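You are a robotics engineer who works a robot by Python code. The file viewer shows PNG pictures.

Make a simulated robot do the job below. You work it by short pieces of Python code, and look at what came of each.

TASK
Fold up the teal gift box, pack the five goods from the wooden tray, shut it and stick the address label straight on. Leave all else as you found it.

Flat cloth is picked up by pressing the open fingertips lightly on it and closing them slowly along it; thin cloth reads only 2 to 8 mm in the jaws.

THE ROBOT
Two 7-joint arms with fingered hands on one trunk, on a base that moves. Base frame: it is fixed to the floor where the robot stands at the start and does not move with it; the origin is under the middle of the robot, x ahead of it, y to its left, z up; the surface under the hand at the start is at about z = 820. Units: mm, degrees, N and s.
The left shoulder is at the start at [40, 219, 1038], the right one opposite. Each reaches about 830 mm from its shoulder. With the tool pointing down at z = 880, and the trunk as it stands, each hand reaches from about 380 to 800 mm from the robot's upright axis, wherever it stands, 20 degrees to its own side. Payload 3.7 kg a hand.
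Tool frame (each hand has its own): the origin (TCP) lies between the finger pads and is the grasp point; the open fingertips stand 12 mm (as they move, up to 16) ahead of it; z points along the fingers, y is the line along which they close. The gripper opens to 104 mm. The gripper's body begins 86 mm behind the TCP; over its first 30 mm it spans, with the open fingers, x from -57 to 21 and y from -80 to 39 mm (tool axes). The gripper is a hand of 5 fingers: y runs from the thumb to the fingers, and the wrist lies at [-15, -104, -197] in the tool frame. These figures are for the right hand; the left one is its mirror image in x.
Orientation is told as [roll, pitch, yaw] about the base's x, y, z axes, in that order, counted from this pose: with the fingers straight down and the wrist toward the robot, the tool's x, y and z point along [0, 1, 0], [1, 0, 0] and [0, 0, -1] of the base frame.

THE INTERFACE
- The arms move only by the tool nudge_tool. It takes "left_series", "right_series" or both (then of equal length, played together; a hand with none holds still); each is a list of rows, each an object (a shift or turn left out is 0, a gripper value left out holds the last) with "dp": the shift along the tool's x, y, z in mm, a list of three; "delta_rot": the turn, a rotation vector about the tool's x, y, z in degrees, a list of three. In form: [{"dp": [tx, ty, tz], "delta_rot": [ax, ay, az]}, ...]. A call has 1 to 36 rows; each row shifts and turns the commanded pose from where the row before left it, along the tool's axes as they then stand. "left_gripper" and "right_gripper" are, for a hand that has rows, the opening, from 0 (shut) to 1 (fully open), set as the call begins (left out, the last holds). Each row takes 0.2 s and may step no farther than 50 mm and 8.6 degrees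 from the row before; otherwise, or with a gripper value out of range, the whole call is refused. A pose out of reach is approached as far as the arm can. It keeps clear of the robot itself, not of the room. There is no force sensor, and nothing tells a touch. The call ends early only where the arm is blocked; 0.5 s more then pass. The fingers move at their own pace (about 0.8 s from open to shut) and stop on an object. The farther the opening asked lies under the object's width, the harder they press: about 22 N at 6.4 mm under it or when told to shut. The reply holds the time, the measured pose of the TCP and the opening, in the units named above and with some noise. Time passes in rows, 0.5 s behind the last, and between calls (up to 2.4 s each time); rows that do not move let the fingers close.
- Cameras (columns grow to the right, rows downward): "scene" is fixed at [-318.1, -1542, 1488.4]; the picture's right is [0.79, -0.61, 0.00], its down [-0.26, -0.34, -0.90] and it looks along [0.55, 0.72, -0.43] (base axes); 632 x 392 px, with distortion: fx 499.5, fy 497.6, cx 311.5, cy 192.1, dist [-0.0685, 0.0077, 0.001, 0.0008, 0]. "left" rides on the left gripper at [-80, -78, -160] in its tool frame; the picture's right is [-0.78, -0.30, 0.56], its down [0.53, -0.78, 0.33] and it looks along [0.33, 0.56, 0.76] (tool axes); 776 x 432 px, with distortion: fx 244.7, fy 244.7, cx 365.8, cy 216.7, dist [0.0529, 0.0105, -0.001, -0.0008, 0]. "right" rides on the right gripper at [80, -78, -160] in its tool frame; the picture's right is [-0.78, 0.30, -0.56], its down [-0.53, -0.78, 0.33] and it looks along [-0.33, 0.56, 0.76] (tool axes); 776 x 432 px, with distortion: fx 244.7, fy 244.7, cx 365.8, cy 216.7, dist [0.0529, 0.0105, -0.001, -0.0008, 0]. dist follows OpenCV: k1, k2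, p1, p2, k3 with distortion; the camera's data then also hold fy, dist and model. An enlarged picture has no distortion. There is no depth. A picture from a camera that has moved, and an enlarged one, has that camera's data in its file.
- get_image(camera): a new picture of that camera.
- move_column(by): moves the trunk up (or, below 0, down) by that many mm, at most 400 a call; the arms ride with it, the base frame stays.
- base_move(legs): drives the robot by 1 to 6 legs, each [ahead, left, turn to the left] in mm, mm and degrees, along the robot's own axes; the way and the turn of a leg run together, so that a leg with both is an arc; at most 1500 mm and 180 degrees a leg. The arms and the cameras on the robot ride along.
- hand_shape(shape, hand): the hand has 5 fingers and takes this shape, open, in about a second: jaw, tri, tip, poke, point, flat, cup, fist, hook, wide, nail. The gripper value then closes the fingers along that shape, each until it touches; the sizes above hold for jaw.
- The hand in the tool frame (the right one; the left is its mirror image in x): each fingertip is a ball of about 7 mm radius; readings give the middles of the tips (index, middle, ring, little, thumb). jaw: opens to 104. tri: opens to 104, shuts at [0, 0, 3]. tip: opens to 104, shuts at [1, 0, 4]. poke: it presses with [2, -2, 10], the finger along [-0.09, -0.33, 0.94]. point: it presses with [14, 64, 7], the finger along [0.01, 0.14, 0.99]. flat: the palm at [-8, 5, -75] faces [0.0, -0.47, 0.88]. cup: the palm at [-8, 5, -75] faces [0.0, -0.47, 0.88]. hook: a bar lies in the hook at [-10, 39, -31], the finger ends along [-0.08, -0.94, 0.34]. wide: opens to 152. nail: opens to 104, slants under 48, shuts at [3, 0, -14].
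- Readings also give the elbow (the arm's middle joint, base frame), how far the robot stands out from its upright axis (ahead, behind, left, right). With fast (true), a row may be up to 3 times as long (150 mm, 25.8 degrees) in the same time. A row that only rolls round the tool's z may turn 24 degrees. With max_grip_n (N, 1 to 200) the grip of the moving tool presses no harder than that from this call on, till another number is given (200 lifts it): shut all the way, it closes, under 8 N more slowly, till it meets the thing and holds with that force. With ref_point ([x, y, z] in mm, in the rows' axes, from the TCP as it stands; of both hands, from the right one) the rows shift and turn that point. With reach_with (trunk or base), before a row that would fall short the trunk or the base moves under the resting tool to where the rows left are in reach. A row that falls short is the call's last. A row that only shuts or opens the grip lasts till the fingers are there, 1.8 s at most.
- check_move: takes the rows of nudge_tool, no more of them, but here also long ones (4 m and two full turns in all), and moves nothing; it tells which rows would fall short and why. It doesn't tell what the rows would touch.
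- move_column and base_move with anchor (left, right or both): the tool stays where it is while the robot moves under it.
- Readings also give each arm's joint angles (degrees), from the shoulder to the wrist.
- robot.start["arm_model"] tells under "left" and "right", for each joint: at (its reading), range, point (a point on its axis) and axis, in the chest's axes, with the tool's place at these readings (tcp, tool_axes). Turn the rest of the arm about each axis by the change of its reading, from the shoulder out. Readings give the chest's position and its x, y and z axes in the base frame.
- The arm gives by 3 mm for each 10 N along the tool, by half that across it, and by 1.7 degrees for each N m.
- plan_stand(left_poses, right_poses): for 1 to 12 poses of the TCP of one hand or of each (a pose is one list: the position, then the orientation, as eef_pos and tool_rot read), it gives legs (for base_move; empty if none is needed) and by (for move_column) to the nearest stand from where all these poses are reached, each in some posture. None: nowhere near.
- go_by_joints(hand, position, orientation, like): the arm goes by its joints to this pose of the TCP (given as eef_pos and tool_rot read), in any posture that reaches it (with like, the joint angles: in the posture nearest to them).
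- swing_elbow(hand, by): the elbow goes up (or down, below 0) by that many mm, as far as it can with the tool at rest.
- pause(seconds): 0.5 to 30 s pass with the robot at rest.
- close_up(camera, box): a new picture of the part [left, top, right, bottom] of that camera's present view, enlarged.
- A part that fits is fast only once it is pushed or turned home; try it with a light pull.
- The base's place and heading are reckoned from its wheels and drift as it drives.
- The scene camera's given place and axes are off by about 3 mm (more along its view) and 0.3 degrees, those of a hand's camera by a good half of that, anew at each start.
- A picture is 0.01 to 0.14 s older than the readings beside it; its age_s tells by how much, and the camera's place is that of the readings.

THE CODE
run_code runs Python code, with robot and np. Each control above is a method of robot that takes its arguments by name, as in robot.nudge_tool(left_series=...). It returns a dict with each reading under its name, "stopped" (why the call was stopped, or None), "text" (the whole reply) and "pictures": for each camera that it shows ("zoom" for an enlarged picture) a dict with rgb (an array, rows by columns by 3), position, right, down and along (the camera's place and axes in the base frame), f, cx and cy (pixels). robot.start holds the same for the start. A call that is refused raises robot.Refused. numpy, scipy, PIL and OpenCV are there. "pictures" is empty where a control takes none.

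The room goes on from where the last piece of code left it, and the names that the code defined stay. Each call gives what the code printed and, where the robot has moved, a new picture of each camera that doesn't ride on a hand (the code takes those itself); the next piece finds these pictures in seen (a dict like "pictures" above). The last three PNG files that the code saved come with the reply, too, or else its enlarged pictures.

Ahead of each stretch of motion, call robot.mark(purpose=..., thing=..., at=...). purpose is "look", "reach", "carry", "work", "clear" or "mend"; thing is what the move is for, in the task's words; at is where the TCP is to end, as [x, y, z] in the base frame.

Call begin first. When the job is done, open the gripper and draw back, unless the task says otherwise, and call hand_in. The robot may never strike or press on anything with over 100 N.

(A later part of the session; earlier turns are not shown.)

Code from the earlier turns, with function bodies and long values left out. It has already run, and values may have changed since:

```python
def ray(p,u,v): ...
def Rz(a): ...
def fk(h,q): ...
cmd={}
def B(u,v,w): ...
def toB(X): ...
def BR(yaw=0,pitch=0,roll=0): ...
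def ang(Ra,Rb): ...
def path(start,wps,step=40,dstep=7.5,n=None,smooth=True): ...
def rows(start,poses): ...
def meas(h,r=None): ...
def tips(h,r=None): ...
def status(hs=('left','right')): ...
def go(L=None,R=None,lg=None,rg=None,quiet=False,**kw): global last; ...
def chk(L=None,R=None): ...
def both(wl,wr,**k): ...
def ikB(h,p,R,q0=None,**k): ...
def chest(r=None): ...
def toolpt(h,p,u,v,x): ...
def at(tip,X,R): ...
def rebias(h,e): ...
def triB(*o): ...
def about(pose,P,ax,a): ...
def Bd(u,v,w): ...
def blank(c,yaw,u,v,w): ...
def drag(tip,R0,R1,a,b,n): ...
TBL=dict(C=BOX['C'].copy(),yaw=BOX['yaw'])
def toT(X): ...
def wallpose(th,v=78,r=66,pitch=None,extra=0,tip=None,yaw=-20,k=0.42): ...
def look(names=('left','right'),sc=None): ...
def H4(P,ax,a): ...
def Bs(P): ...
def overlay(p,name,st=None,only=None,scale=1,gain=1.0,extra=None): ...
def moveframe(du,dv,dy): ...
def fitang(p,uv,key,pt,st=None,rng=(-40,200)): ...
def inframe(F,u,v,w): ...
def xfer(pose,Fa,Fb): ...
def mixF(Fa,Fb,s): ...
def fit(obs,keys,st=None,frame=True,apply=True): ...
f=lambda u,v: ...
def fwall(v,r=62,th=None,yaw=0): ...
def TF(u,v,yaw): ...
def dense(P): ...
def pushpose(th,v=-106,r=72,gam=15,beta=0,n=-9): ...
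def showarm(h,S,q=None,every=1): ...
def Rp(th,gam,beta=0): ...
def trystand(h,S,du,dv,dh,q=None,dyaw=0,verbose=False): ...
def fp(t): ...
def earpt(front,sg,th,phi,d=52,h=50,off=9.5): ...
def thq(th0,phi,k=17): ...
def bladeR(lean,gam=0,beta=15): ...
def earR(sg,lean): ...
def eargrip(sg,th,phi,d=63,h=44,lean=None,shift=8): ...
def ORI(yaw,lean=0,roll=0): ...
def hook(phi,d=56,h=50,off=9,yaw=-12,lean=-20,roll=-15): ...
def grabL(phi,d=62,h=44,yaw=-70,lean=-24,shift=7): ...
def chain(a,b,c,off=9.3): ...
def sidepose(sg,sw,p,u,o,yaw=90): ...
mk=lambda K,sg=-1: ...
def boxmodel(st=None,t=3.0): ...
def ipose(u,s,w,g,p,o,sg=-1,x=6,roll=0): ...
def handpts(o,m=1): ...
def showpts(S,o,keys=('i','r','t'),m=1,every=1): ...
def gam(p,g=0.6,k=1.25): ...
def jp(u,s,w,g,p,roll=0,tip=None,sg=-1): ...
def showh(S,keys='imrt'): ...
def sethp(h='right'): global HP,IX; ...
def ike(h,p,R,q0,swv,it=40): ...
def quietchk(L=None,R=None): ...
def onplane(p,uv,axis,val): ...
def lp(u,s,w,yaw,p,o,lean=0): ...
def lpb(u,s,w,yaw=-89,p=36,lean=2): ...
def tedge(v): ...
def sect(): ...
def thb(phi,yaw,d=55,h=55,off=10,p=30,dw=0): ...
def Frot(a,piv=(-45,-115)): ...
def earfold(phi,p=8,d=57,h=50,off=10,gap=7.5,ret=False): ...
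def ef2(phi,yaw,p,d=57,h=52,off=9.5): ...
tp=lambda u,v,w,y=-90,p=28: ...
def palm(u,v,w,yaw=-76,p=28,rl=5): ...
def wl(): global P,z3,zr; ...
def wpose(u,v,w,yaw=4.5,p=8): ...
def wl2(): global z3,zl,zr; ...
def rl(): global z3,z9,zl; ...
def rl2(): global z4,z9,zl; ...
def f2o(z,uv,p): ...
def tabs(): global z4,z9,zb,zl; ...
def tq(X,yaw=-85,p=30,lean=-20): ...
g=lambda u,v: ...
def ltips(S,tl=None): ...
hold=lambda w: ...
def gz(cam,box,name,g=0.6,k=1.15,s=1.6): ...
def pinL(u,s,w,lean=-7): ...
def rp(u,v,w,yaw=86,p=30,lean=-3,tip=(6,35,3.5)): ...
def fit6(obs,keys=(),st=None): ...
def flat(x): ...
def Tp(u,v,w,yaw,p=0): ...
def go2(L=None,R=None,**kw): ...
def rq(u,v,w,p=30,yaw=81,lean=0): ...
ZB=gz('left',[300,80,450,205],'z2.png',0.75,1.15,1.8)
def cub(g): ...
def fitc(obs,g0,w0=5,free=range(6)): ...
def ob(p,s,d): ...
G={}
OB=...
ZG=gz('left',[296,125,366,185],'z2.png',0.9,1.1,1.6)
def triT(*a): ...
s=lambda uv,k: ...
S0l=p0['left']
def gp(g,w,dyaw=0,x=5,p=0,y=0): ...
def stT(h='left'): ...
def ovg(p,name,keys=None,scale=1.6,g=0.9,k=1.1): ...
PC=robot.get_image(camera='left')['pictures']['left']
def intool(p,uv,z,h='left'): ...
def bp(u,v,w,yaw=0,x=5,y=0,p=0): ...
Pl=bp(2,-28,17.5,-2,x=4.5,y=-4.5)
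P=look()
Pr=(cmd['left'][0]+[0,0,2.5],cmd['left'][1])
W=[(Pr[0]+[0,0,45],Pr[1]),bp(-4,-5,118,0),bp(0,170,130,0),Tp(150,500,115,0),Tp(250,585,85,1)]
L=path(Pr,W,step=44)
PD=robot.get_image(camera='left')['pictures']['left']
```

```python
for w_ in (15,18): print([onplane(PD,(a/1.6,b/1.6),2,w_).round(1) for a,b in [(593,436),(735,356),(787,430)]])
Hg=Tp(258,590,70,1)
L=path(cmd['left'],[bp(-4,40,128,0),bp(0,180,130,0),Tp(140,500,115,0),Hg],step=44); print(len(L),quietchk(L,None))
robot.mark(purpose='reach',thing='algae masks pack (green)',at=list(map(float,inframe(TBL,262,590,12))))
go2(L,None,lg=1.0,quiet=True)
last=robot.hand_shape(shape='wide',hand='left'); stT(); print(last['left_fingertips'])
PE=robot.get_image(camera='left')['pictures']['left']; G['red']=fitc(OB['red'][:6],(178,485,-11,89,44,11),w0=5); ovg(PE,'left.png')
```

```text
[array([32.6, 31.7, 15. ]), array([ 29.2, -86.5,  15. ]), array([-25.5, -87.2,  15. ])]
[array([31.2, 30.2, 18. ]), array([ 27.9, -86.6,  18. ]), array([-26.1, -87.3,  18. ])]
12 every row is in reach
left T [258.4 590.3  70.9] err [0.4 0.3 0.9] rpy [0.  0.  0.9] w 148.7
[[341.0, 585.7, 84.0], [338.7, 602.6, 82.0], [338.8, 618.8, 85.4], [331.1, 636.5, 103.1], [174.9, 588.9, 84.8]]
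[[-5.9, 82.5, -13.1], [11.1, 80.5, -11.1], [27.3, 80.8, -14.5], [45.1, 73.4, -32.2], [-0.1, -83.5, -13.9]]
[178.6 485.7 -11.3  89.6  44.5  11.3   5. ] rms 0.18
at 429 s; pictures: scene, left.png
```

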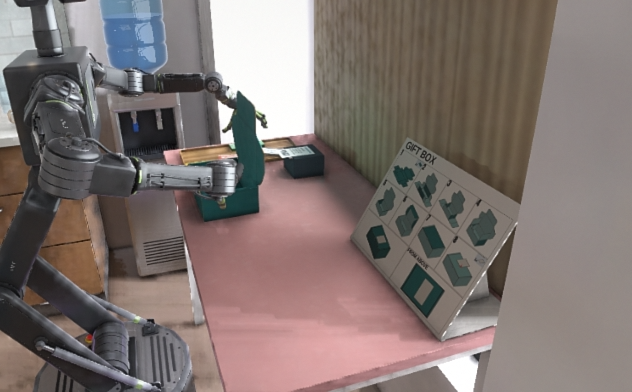

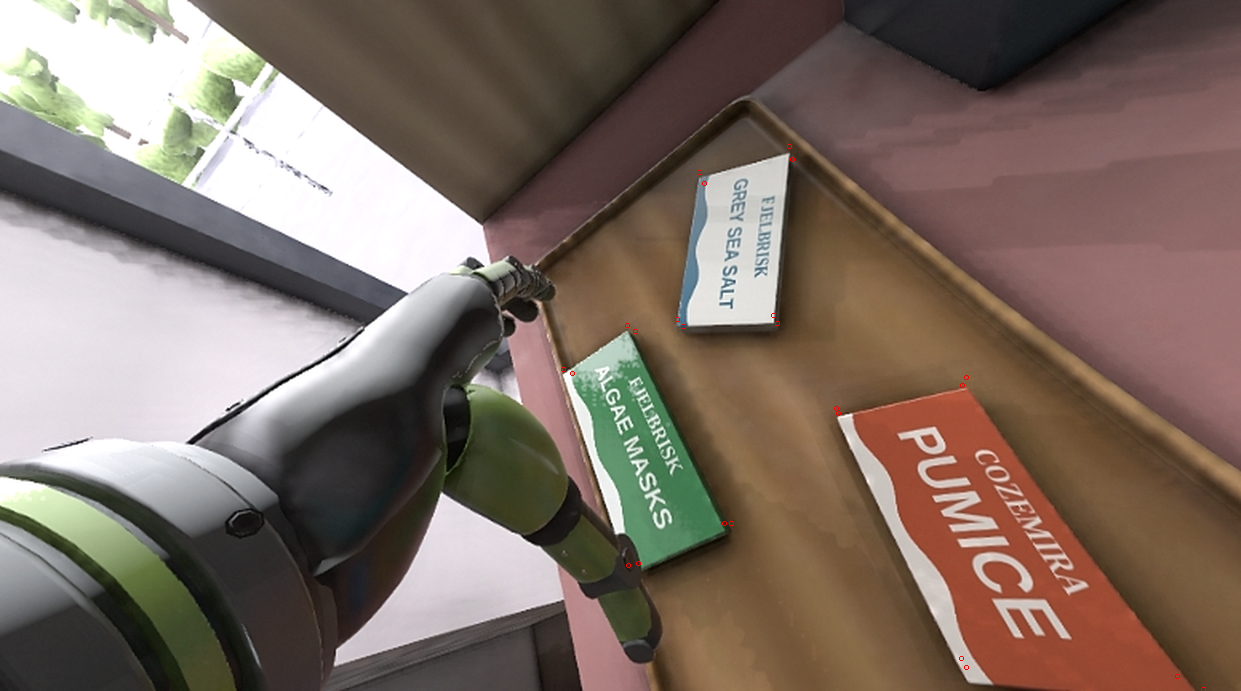

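```python
ZE=gz('left',[335,190,485,370],'z1.png',0.9,1.1,1.8)
OB['green2']=ob(PE,1.6,{1:(626,332),2:(724,532),0:(562,374)})
OB['red2']=ob(PE,1.6,{0:(837,415),1:(967,388),3:(967,683)})
OB['salt2']=ob(PE,1.6,{0:(699,178),1:(789,154),2:(775,324),3:(677,326)})
G['green']=fitc(OB['green']+OB['green2'],G['green'],free=range(7))
G['red']=fitc(OB['red']+OB['red2'],G['red'],free=range(7))
G['salt']=fitc(OB['salt']+OB['salt2'],G['salt'],free=range(7))
ovg(ZE,'z1.png',scale=1.8)
```

```text
[259.6 597.9   1.3 126.8  56.4  11.8   9.8] rms 0.73
[176.1 486.7 -11.2  89.1  44.4  11.2   7.1] rms 0.84
[337.5 489.1 -33.6 107.7  53.8  10.2   9.4] rms 1.01
at 429 s; pictures: z1.png
```

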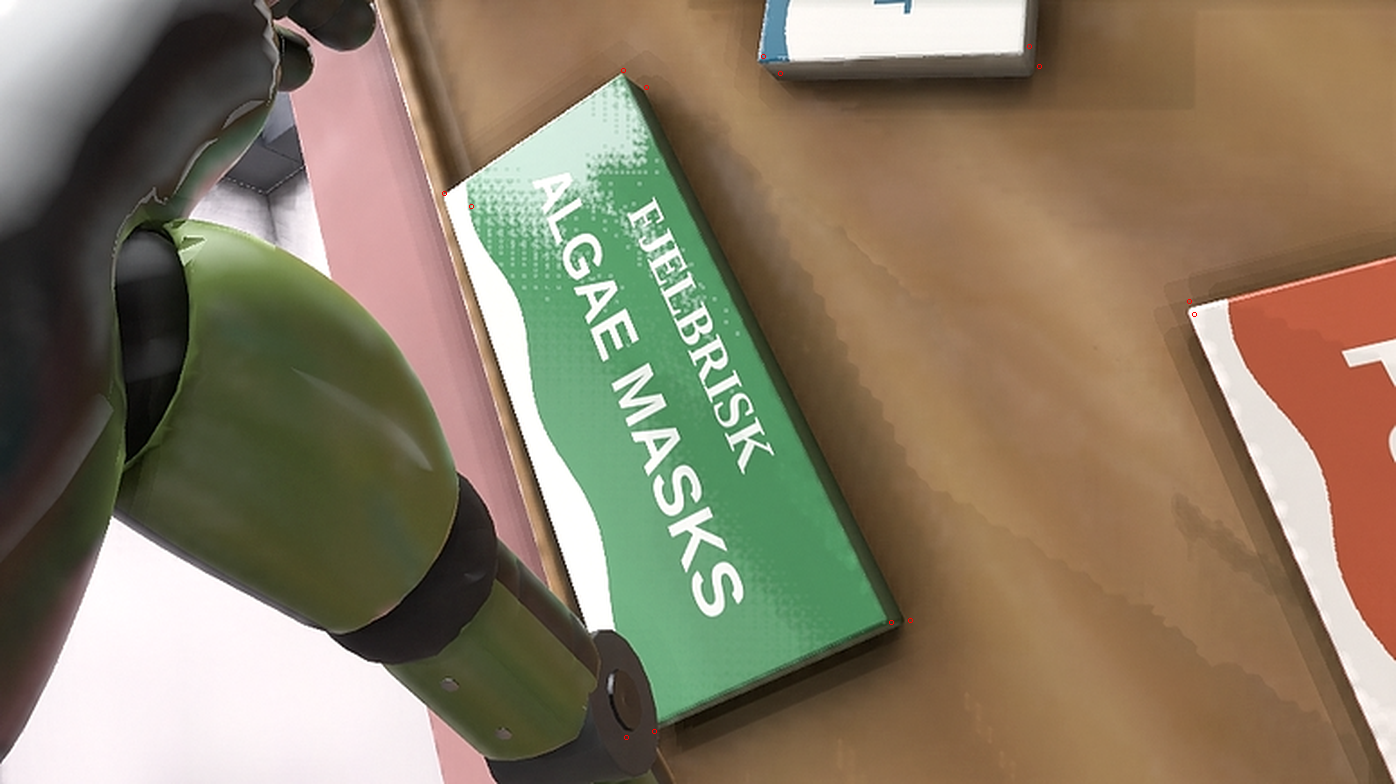

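```python
print('FL',triT((ZE,s((444,195),1.8)),(ZG,s((439,521),1.6))),triT((ZE,s((444,195),1.8)),(S0l,(359,255))))
print('FR',triT((ZE,s((622,74),1.8)),(ZG,s((668,298),1.6))),'bot',triT((ZE,s((644,91),1.8)),(ZG,s((713,333),1.6))))
print('NR',triT((ZE,s((890,622),1.8)),(ZB,s((594,709),1.8))),'bot',triT((ZE,s((903,626),1.8)),(ZB,s((618,728),1.8))))
print('salt NL',triT((ZE,s((758,63),1.8)),(ZG,s((831,235),1.6))),'bot',triT((ZE,s((777,78),1.8)),(ZG,s((873,271),1.6))))
print('salt NR',triT((ZE,s((1023,52),1.8)),(ZG,s((1108,141),1.6))),'bot',triT((ZE,s((1034,73),1.8)),(ZG,s((1143,183),1.6))))
print('red FL',triT((ZE,s((1187,311),1.8)),(ZB,s((757,473),1.8))))
z=gz('left',[385,315,465,365],'z1.png',0.7,1.3,1.6)
```

```text
FL (array([320.8, 626.2,  23.1]), [0.6, 0.6]) (array([352. , 654.2, -19.7]), [2.9, 2.9])
FR (array([322.3, 570.7,  22.5]), [0.9, 0.9]) bot (array([322.3, 570.6,  11. ]), [1.1, 1.1])
NR (array([197. , 568.1,  20.9]), [0.7, 0.7]) bot (array([196.5, 568.9,   9.9]), [1.1, 1.1])
salt NL (array([305.8, 541.5,  21.4]), [1.3, 1.3]) bot (array([306.8, 541.4,   9.5]), [1.1, 1.1])
salt NR (array([277.3, 496.9,  20.2]), [1.2, 1.2]) bot (array([276.9, 497.1,  10. ]), [1.0, 1.0])
red FL (array([222.7, 499.6,  20.6]), [1.5, 1.5])
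at 429 s; pictures: z1.png
```

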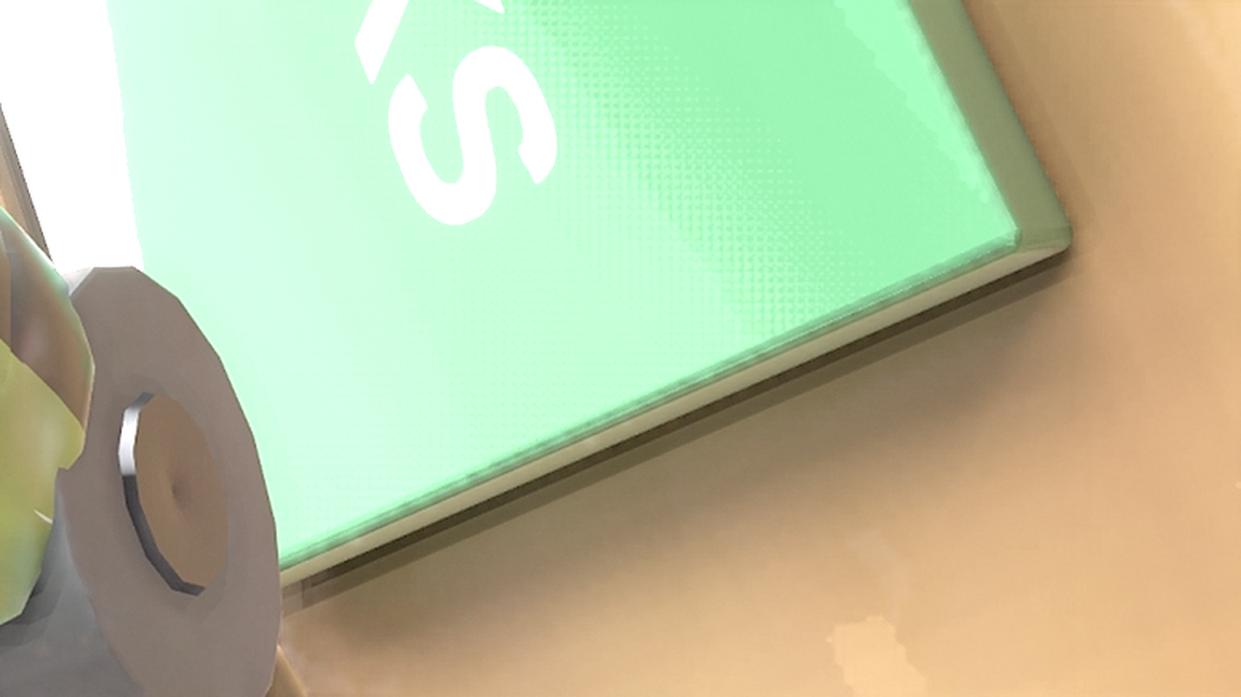

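```python
Pk=gp(G['green'],13.2,x=10)
go2(path(cmd['left'],[Pk],step=17),None,lg=0.95,quiet=True); stT()
go2([Pk],None,lg=0.6,max_grip_n=10,quiet=True); stT()
robot.mark(purpose='carry',thing='algae masks pack (green)',at=list(map(float,B(-8,-27,24))))
Up=(Pk[0]+Rz(TBL['yaw'])@[-3,-8,30],Pk[1])
go2(path(Pk,[Up],step=16),None,quiet=True); stT(); print(last['left_fingertips'])
PC=robot.get_image(camera='left')['pictures']['left']; ovg(PC,'left.png')
```

```text
left T [259.9 587.7  14.8] err [ 0.1 -0.2  1.6] rpy [0.1 0.3 1.5] w 144.0
[[338.5, 582.8, 25.1], [339.6, 601.4, 24.4], [340.1, 616.8, 28.0], [334.3, 634.2, 49.2], [178.8, 585.6, 26.1]]
left T [258.4 587.7  17. ] err [-1.5 -0.3  3.8] rpy [0.1 0.4 1.4] w 121.6
[[323.5, 582.9, 18.8], [323.8, 599.6, 15.7], [323.1, 617.0, 19.9], [313.9, 632.1, 35.4], [187.7, 584.7, 22.6]]
left T [256.5 579.5  44.6] err [-0.4 -0.4  1.4] rpy [0.2 0.3 1.5] w 101.9
[[309.3, 575.2, 40.0], [308.9, 591.6, 40.5], [315.9, 607.4, 45.3], [310.1, 624.3, 62.3], [197.4, 577.5, 43.8]]
[[-5.7, 52.7, 4.3], [10.7, 52.7, 3.9], [26.3, 60.1, -0.9], [43.4, 54.7, -17.8], [-0.5, -59.1, 1.1]]
at 433 s; pictures: scene, left.png
```

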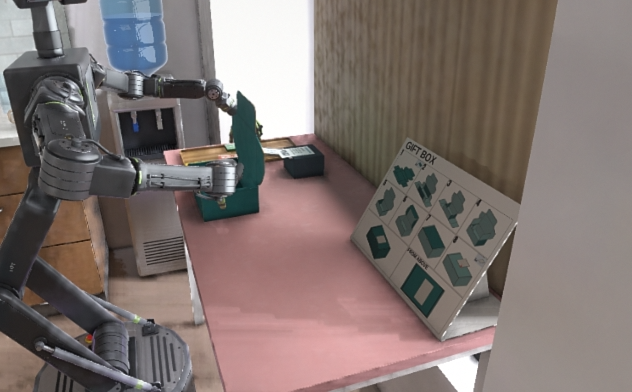

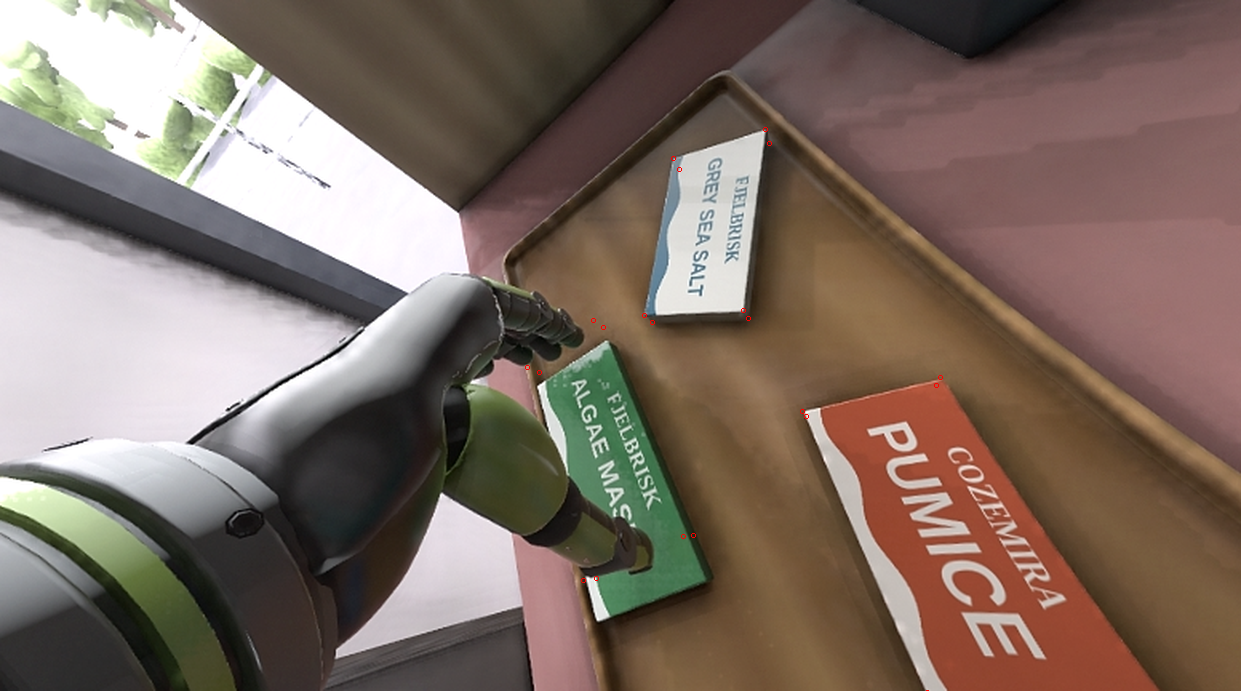

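```python
ZF=gz('left',[320,200,470,400],'z1.png',0.9,1.1,1.8)
G['green']=fitc(ob(PC,1.6,{1:(608,341),2:(707,580),3:(598,621),0:(538,385)}),G['green'],w0=9,free=[0,1,2])
def onT(p,uv,w):
    o,d=ray(p,*uv); return toT(o+d*(820+w-o[2])/d[2]).round(1)
ovg(ZF,'z1.png',scale=1.8)
```

```text
[242.7 594.8   0.5 126.8  56.4  11.8   9. ] rms 0.33
at 434 s; pictures: z1.png
```

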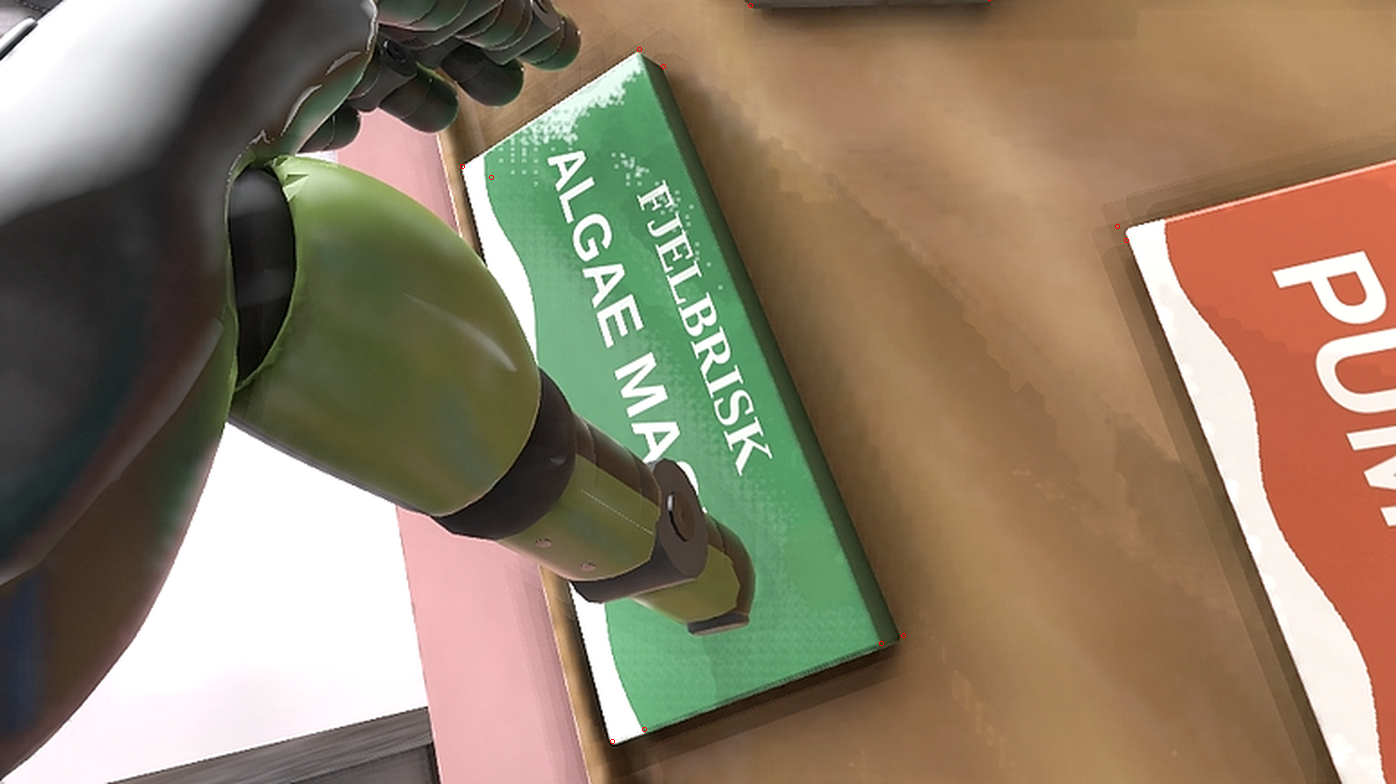

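```python
robot.mark(purpose='mend',thing='algae masks pack (green)',at=list(map(float,inframe(TBL,243,566,28))))
D0=Tp(243,589,28,0.8,1)
go2(path(cmd['left'],[Tp(244,588,38,0.8,1),D0],step=8),None,lg=0.52,max_grip_n=200,quiet=True); stT()
```

```text
left T [242.1 589.   29.8] err [-0.9  0.   1.8] rpy [ 0.  -1.2  0.9] w 78.5
[[289.0, 584.3, 26.1], [288.2, 600.7, 26.8], [290.0, 617.4, 31.2], [289.5, 632.1, 45.3], [195.4, 588.2, 26.2]]
at 435 s; pictures: scene
```

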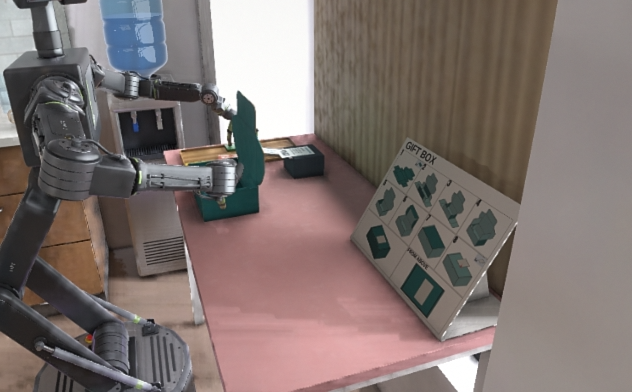

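```python
D1=Tp(243,589,25.6,0.8,1); D2=Tp(243,562,25.6,0.8,1)
go2([D1]+path(D1,[D2],step=9),None,quiet=True); stT()
PC=robot.get_image(camera='left')['pictures']['left']; ovg(PC,'left.png')
```

```text
left T [240.7 562.   28.5] err [-2.3  0.   2.9] rpy [ 0.  -1.   0.8] w 78.6
[[287.7, 557.2, 24.6], [286.9, 573.7, 25.3], [288.7, 590.3, 29.7], [288.3, 605.0, 43.8], [192.8, 563.7, 24.8]]
at 436 s; pictures: scene, left.png
```

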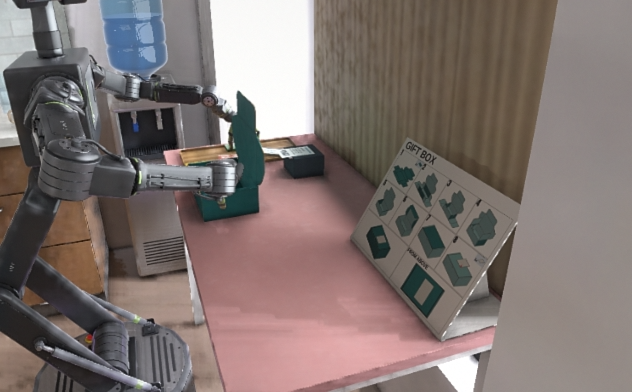

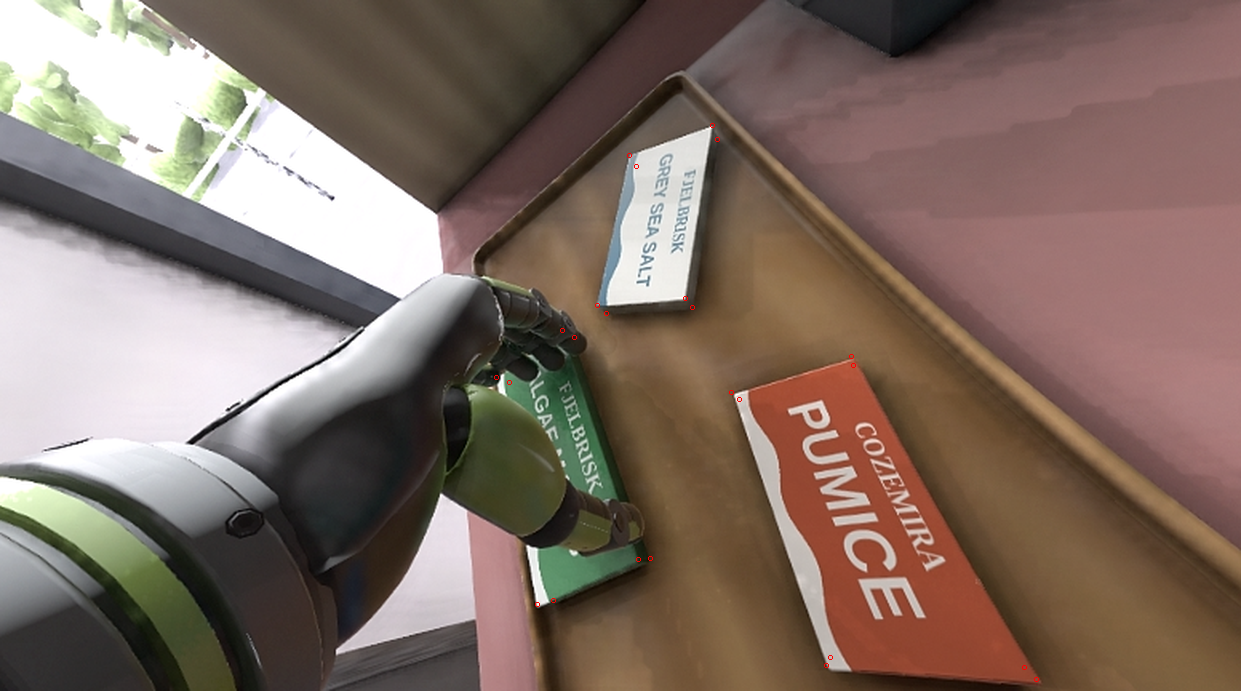

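```python
G['green'][6]=5.5
gg=G['green'].copy(); gg=fitc(ob(PC,1.6,{2:(641,562),3:(537,607)}),gg,w0=5.5,free=[0,1]); 
cu=243.5
Pk=Tp(cu,586,6.8,0.6,0.8)
L=path(cmd['left'],[Tp(cu,570,35,0.6,0.8),Tp(cu,585,34,0.6,0.8)],step=9)+path(Tp(cu,585,34,0.6,0.8),[Pk],step=10)
robot.mark(purpose='mend',thing='algae masks pack (green)',at=list(map(float,Pk[0])))
go2(L[:1],None,quiet=True); go2(L[1:],None,lg=0.95,quiet=True); stT()
PC=robot.get_image(camera='left')['pictures']['left']; G['green'][:2]=gg[:2]; ovg(PC,'left.png')
```

```text
[241.8 596.7   0.5 126.8  56.4  11.8   5.5] rms 0.64
left T [242.2 586.5   6.5] err [-1.3  0.5 -0.3] rpy [ 0.  -1.1  0.8] w 144.4
[[320.2, 581.5, 19.1], [321.1, 598.7, 17.5], [321.4, 614.5, 21.4], [315.0, 632.1, 41.0], [161.9, 585.7, 16.2]]
at 439 s; pictures: scene, left.png
```

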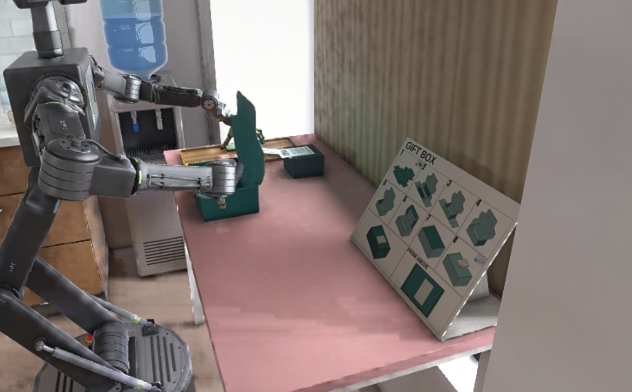

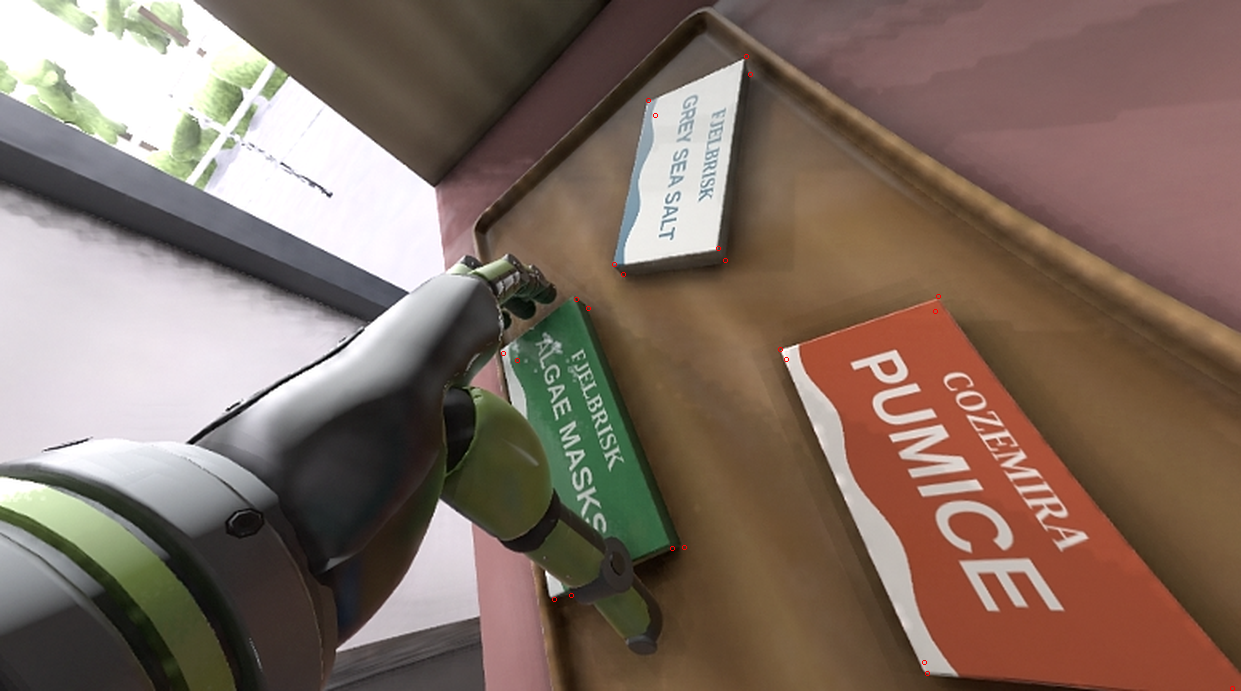

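```python
go2([Pk],None,lg=0.7,max_grip_n=9,quiet=True); stT()
Up=(Pk[0]+Rz(TBL['yaw'])@[-2,-26,14],Pk[1])
go2(path(Pk,[(Pk[0]+Rz(TBL['yaw'])@[0,-14,3],Pk[1]),Up],step=9),None,quiet=True); stT(); print(last['left_fingertips'])
PC=robot.get_image(camera='left')['pictures']['left']; ovg(PC,'left.png'); ZF=gz('left',[300,150,470,420],'z1.png',0.8,1.2,1.8)
```

```text
left T [241.6 586.1   9.1] err [-1.9  0.1  2.3] rpy [ 0.  -1.1  0.8] w 124.0
[[312.7, 582.2, 15.2], [312.8, 598.4, 13.1], [312.2, 614.9, 17.1], [300.4, 630.2, 31.5], [171.6, 583.8, 12.0]]
left T [240.9 559.8  22.1] err [-0.6 -0.2  1.3] rpy [ 0.2 -0.9  0.8] w 122.1
[[311.1, 554.8, 26.3], [310.3, 571.7, 25.5], [310.4, 587.6, 29.6], [298.7, 604.2, 44.3], [169.6, 558.6, 25.4]]
[[-6.0, 70.2, -3.1], [11.0, 69.6, -2.3], [26.9, 70.0, -6.3], [43.7, 58.8, -21.1], [-0.2, -71.2, -4.4]]
at 441 s; pictures: scene, left.png, z1.png
```

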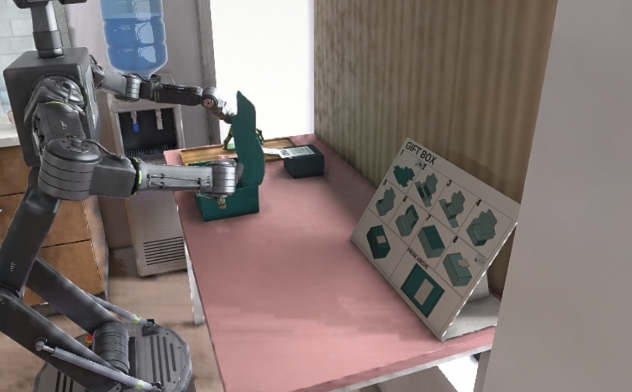

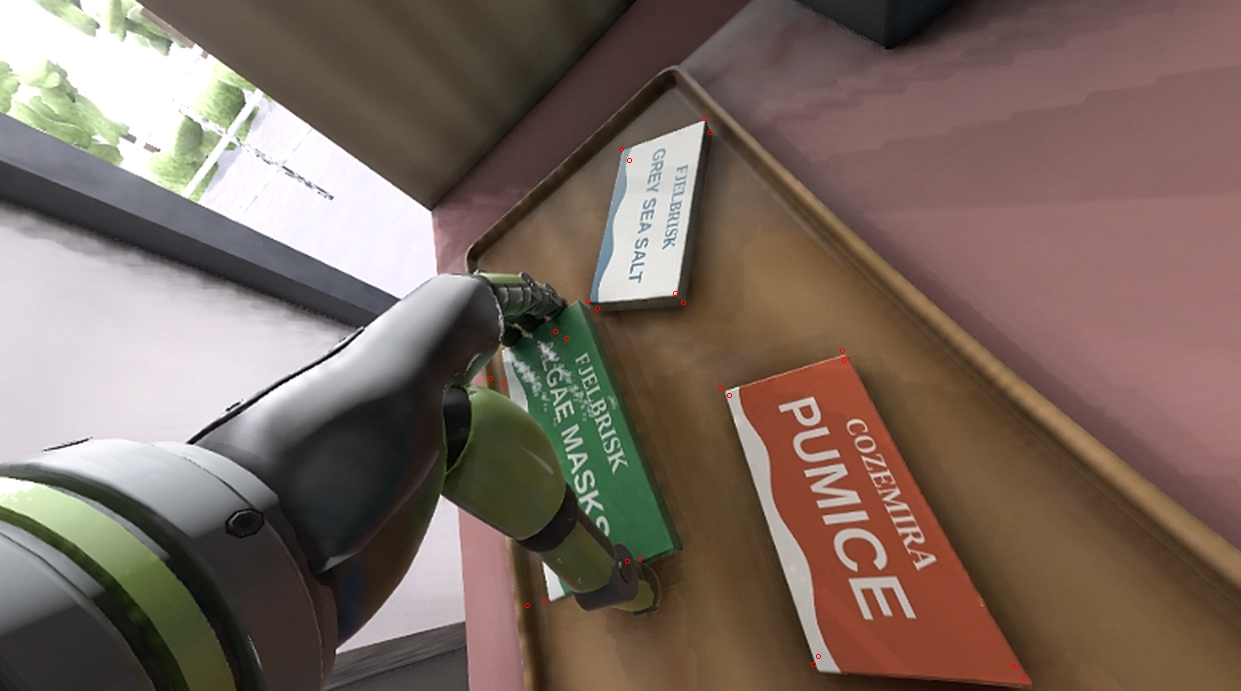

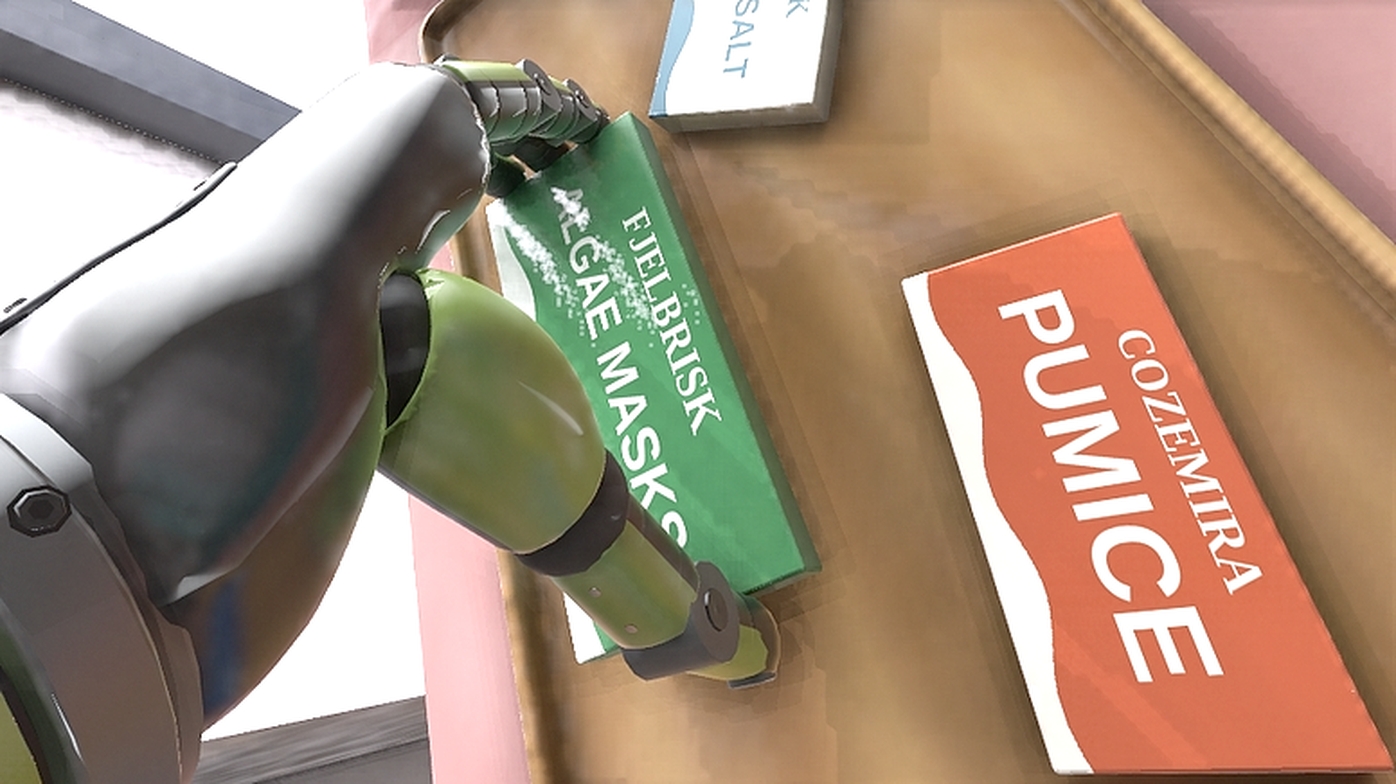

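```python
last=robot.pause(seconds=2); stT(); print(last['left_fingertips'])
ZF2=gz('left',[300,150,470,420],'z1.png',0.8,1.2,1.8)
for z in (-8,-6,-4): print(z,[intool(ZF2,(a/1.8,b/1.8),z).round(1) for a,b in [(630,113),(805,570),(578,663),(487,206)]])
```

```text
left T [240.8 560.   21.9] err [-0.7 -0.   1.1] rpy [-0.  -1.   0.7] w 125.1
[[311.4, 555.4, 26.4], [309.0, 571.1, 25.0], [310.4, 587.7, 29.4], [298.7, 604.4, 44.0], [170.1, 558.1, 26.8]]
[[-5.4, 70.6, -3.3], [10.3, 68.3, -1.9], [26.9, 70.0, -6.3], [43.7, 58.8, -21.1], [-1.0, -70.7, -6.1]]
-8 [array([-18.8,  59.8,  -8. ]), array([-17.5, -65.8,  -8. ]), array([ 42.5, -65.3,  -8. ]), array([39.5, 64.3, -8. ])]
-6 [array([-17.9,  61.7,  -6. ]), array([-16.6, -65.6,  -6. ]), array([ 44.2, -65.1,  -6. ]), array([41. , 66.2, -6. ])]
-4 [array([-17.1,  63.5,  -4. ]), array([-15.8, -65.4,  -4. ]), array([ 45.8, -64.9,  -4. ]), array([42.6, 68.1, -4. ])]
at 443 s; pictures: scene, z1.png
```

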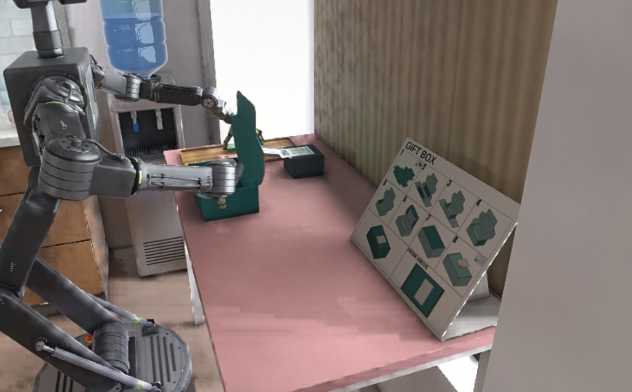

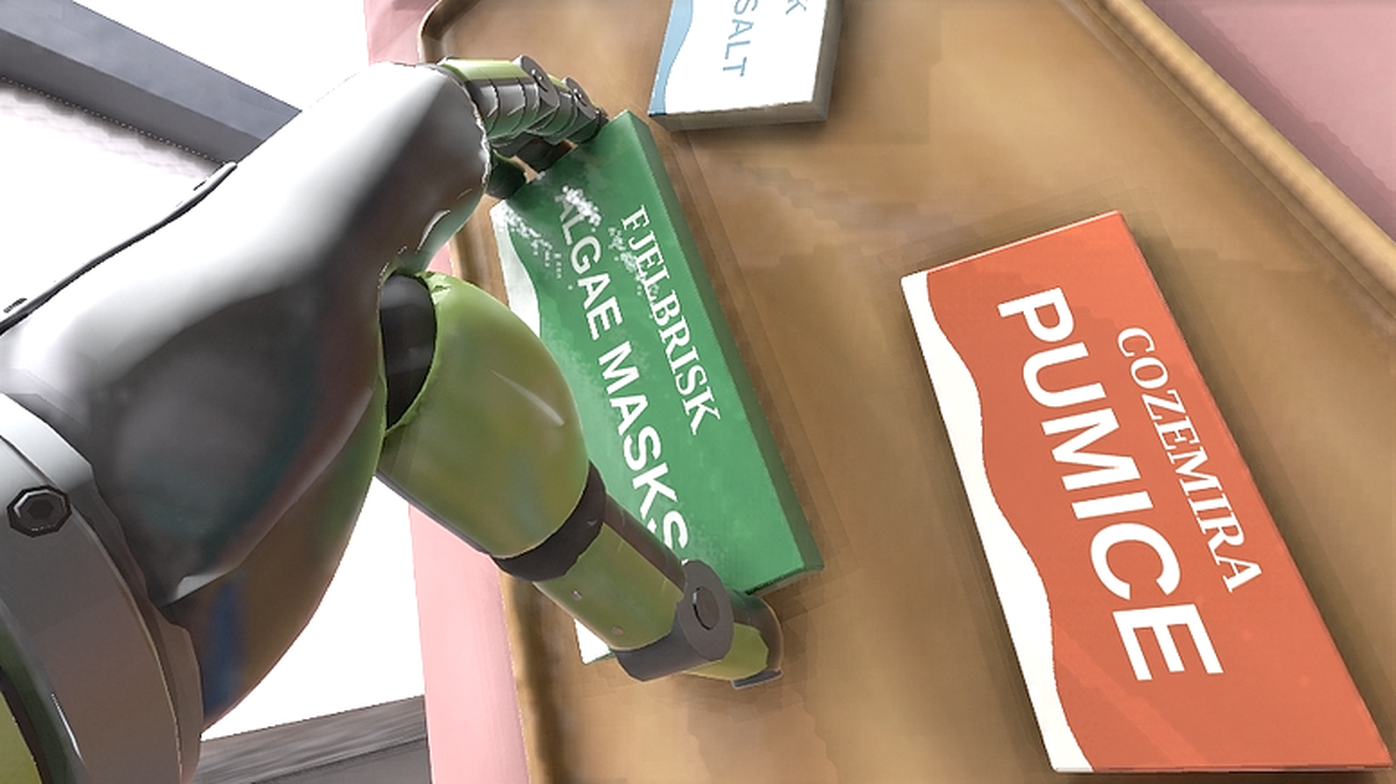

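```python
def gpl(w,v=-24): return bp(3.5,v,w,-90.5,x=11.5,y=-1.5,p=0.8)
W=[Tp(222,543,48,-8,0.8),Tp(145,465,85,-52,0.8),bp(-10,200,116,-86,x=0,p=0.8),bp(-9,50,112,-90,x=0,p=0.8),gpl(75,-19),gpl(29)]
L=path(cmd['left'],W,step=46,dstep=8.3); print(len(L),quietchk(L,None))
for S in L: print(toB(S[0]).round(),end=' ')
robot.mark(purpose='carry',thing='algae masks pack (green)',at=list(map(float,gpl(20)[0])))
go2(L,None)
PD=robot.get_image(camera='left')['pictures']['left']; overlay(PD,'left.png',scale=1.6,gain=1.7,only=['SL','F','Bk','SR']); gz('right',[230,100,400,290],'right.png',0.7,1.2)
```

```text
17 every row is in reach
[140. 367.  47.] [125. 352.  58.] [111. 339.  65.] [ 97. 326.  71.] [ 84. 313.  76.] [ 70. 298.  81.] [ 54. 281.  88.] [ 35. 263.  98.] [ 16. 242. 107.] [ -1. 219. 114.] [-12. 193. 116.] [-14. 153. 115.] [-12. 104. 114.] [ -9.  57. 112.] [ -8.  10. 101.] [ -8. -21.  74.] [ -8. -25.  29.] left B [ -7.7 -25.6  32.8] err [ 0.3 -0.2  3.8] rpy [  0.   -0.8 -90.4] aerr 0.1 w 124.0 q [ 51.  25. -68.  96.  74. -62. -30.]
   index [-13.6 -96.1  37.1] mid [  2.1 -94.   35.7] thumb [-7.6 45.3 36.7] | tool [-5.4, 70.6, -3.3] [-0.4, -70.9, -4.9]
at 448 s; pictures: scene, left.png, right.png
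```

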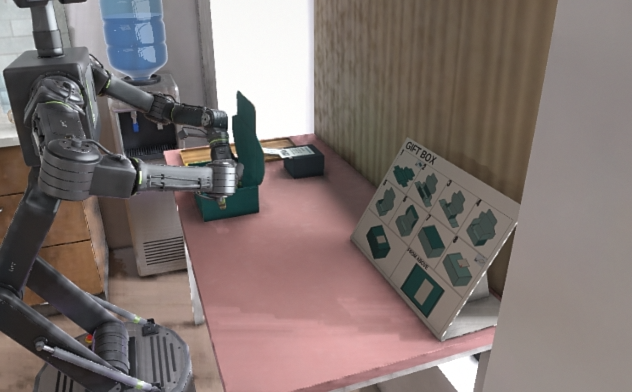

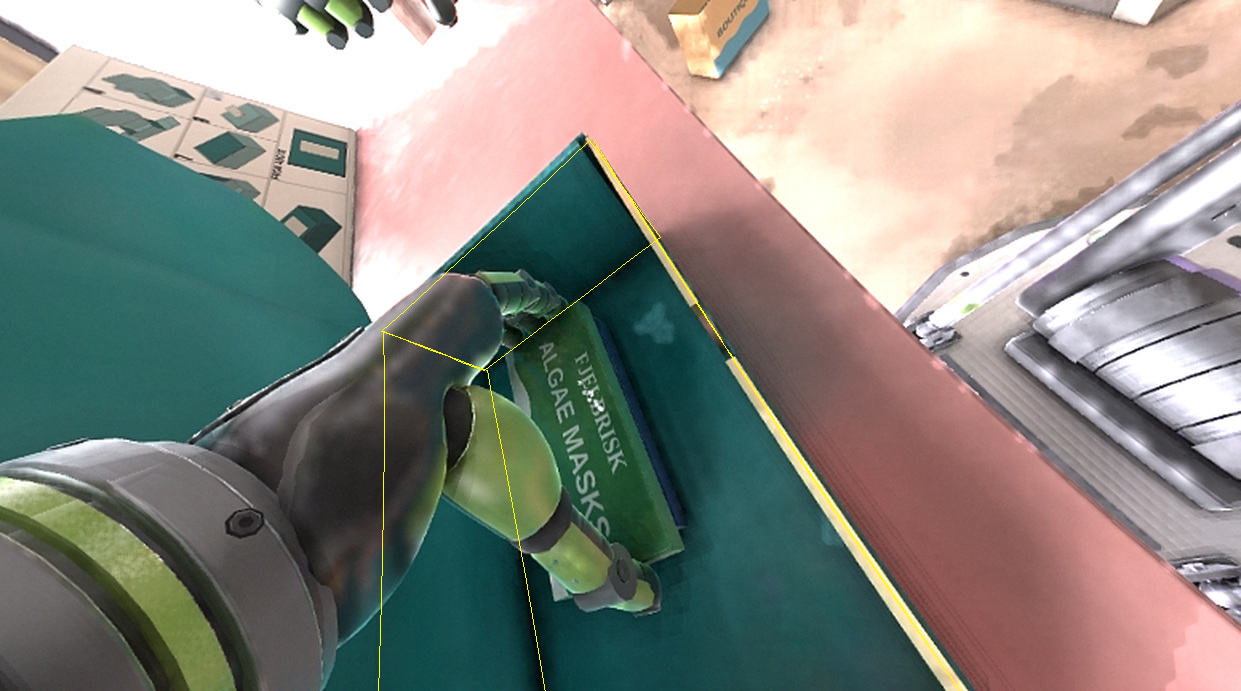

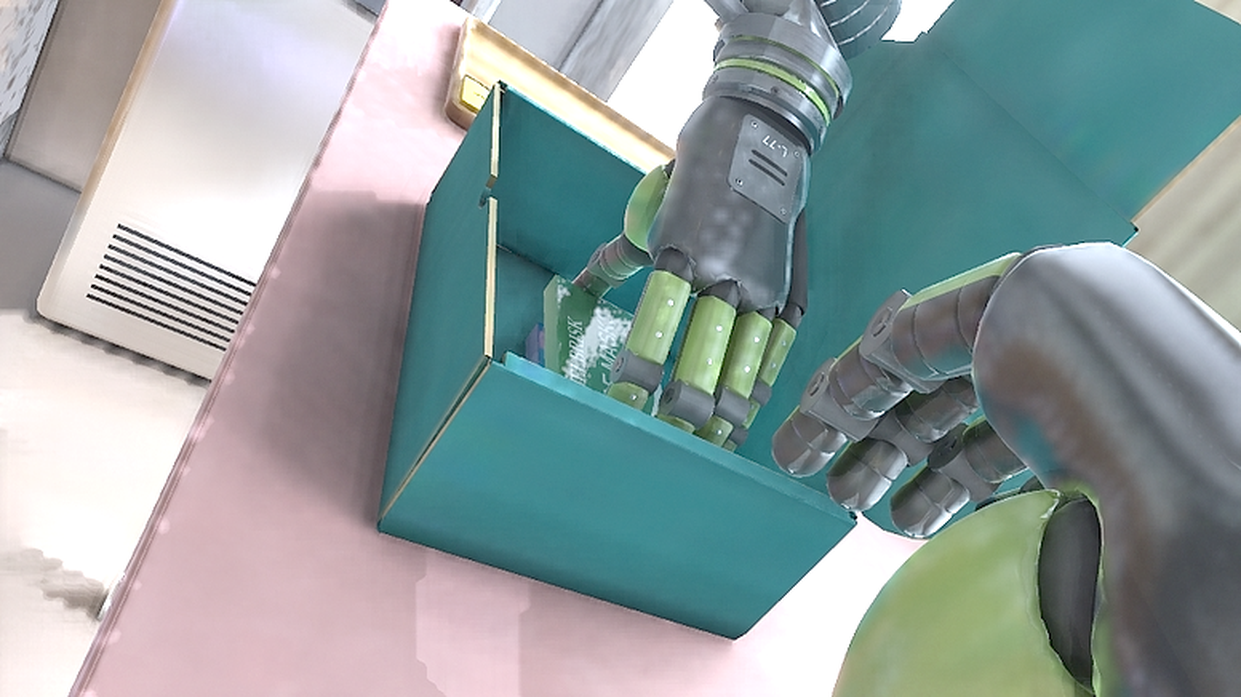

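```python
Pl=gpl(17)
go2(path(cmd['left'],[Pl],step=6),None)
robot.mark(purpose='clear',thing='algae masks pack (green)',at=list(map(float,gpl(105)[0])))
U=bp(-10,-10,104,-86,x=0)
go2([Pl,Pl]+path(Pl,[(Pl[0]+[0,0,40],Pl[1]),U],step=44),None,lg=0.91,max_grip_n=200)
PD=robot.get_image(camera='left')['pictures']['left']; overlay(PD,'left.png',scale=1.6,gain=1.7,only=['SL','F','Bk','SR'])
G['salt']=np.array([341,488.5,-33.7,109,54.3,11.2,5.5]); G['red']=np.array([177.5,486,-11.2,89.4,44.5,11.3,5.5])
Hs=gp(G['salt'],60,dyaw=90)
W=[bp(-15,120,125,-60,x=0),Tp(130,440,125,-10),Tp(270,485,95,38),Hs]
L=path(cmd['left'],W,step=46,dstep=8.3); print(len(L),quietchk(L,None))
q=showarm('left',L+[gp(G['salt'],18,dyaw=90)],every=3)
```

```text
left B [ -7.1 -26.7  21.1] err [ 0.9 -1.3  4.1] rpy [  0.1  -1.1 -90.4] aerr 0.3 w 125.3 q [ 50.  25. -69.  95.  74. -61. -32.]
   index [-13.  -97.2  25.7] mid [  2.8 -95.   24.3] thumb [-7.9 45.2 24.6] | tool [-5.4, 70.6, -3.3] [-1.3, -71.8, -4.9]
left B [ -9.2  -9.7 105.4] err [0.8 0.3 1.4] rpy [  0.    0.1 -86. ] aerr 0.1 w 138.5 q [ 57.  29. -64. 105.  75. -69. -18.]
   index [-10.4 -86.9 113.2] mid [  6.9 -86.  112.8] thumb [-14.7  67.4 113.4] | tool [-6.6, 76.9, -7.9] [-0.1, -77.3, -7.9]
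18 every row is in reach
0 [-14.  34. 113.] [ 56.  37. -63. 112.  73. -67. -11.] 0.0 elbow [-64. 572. 249.] wrist [ 65. 315. 310.]
3 [-12. 140. 125.] [ 52.  57. -59. 124.  67. -62.   8.] 0.0 elbow [-133.  653.  283.] wrist [ 24. 409. 322.]
6 [ 10. 224. 125.] [ 48.  69. -56. 125.  60. -59.  26.] 0.0 elbow [-181.  686.  311.] wrist [ 12. 465. 322.]
9 [ 54. 266. 125.] [ 50.  66. -56. 120.  49. -68.  47.] 0.0 elbow [-168.  680.  305.] wrist [ 36. 470. 322.]
12 [119. 287. 114.] [ 57.  56. -62. 106.  39. -78.  66.] 0.0 elbow [-117.  647.  292.] wrist [ 98. 448. 311.]
15 [195. 309.  92.] [ 68.  42. -73.  81.  37. -82.  81.] 0.0 elbow [-55. 593. 301.] wrist [190. 431. 289.]
18 [261. 306.  18.] [ 69.  19. -76.  37.  35. -71.  85.] 0.0 elbow [ -2. 479. 282.] wrist [275. 407. 215.]
at 451 s; pictures: scene, left.png
```

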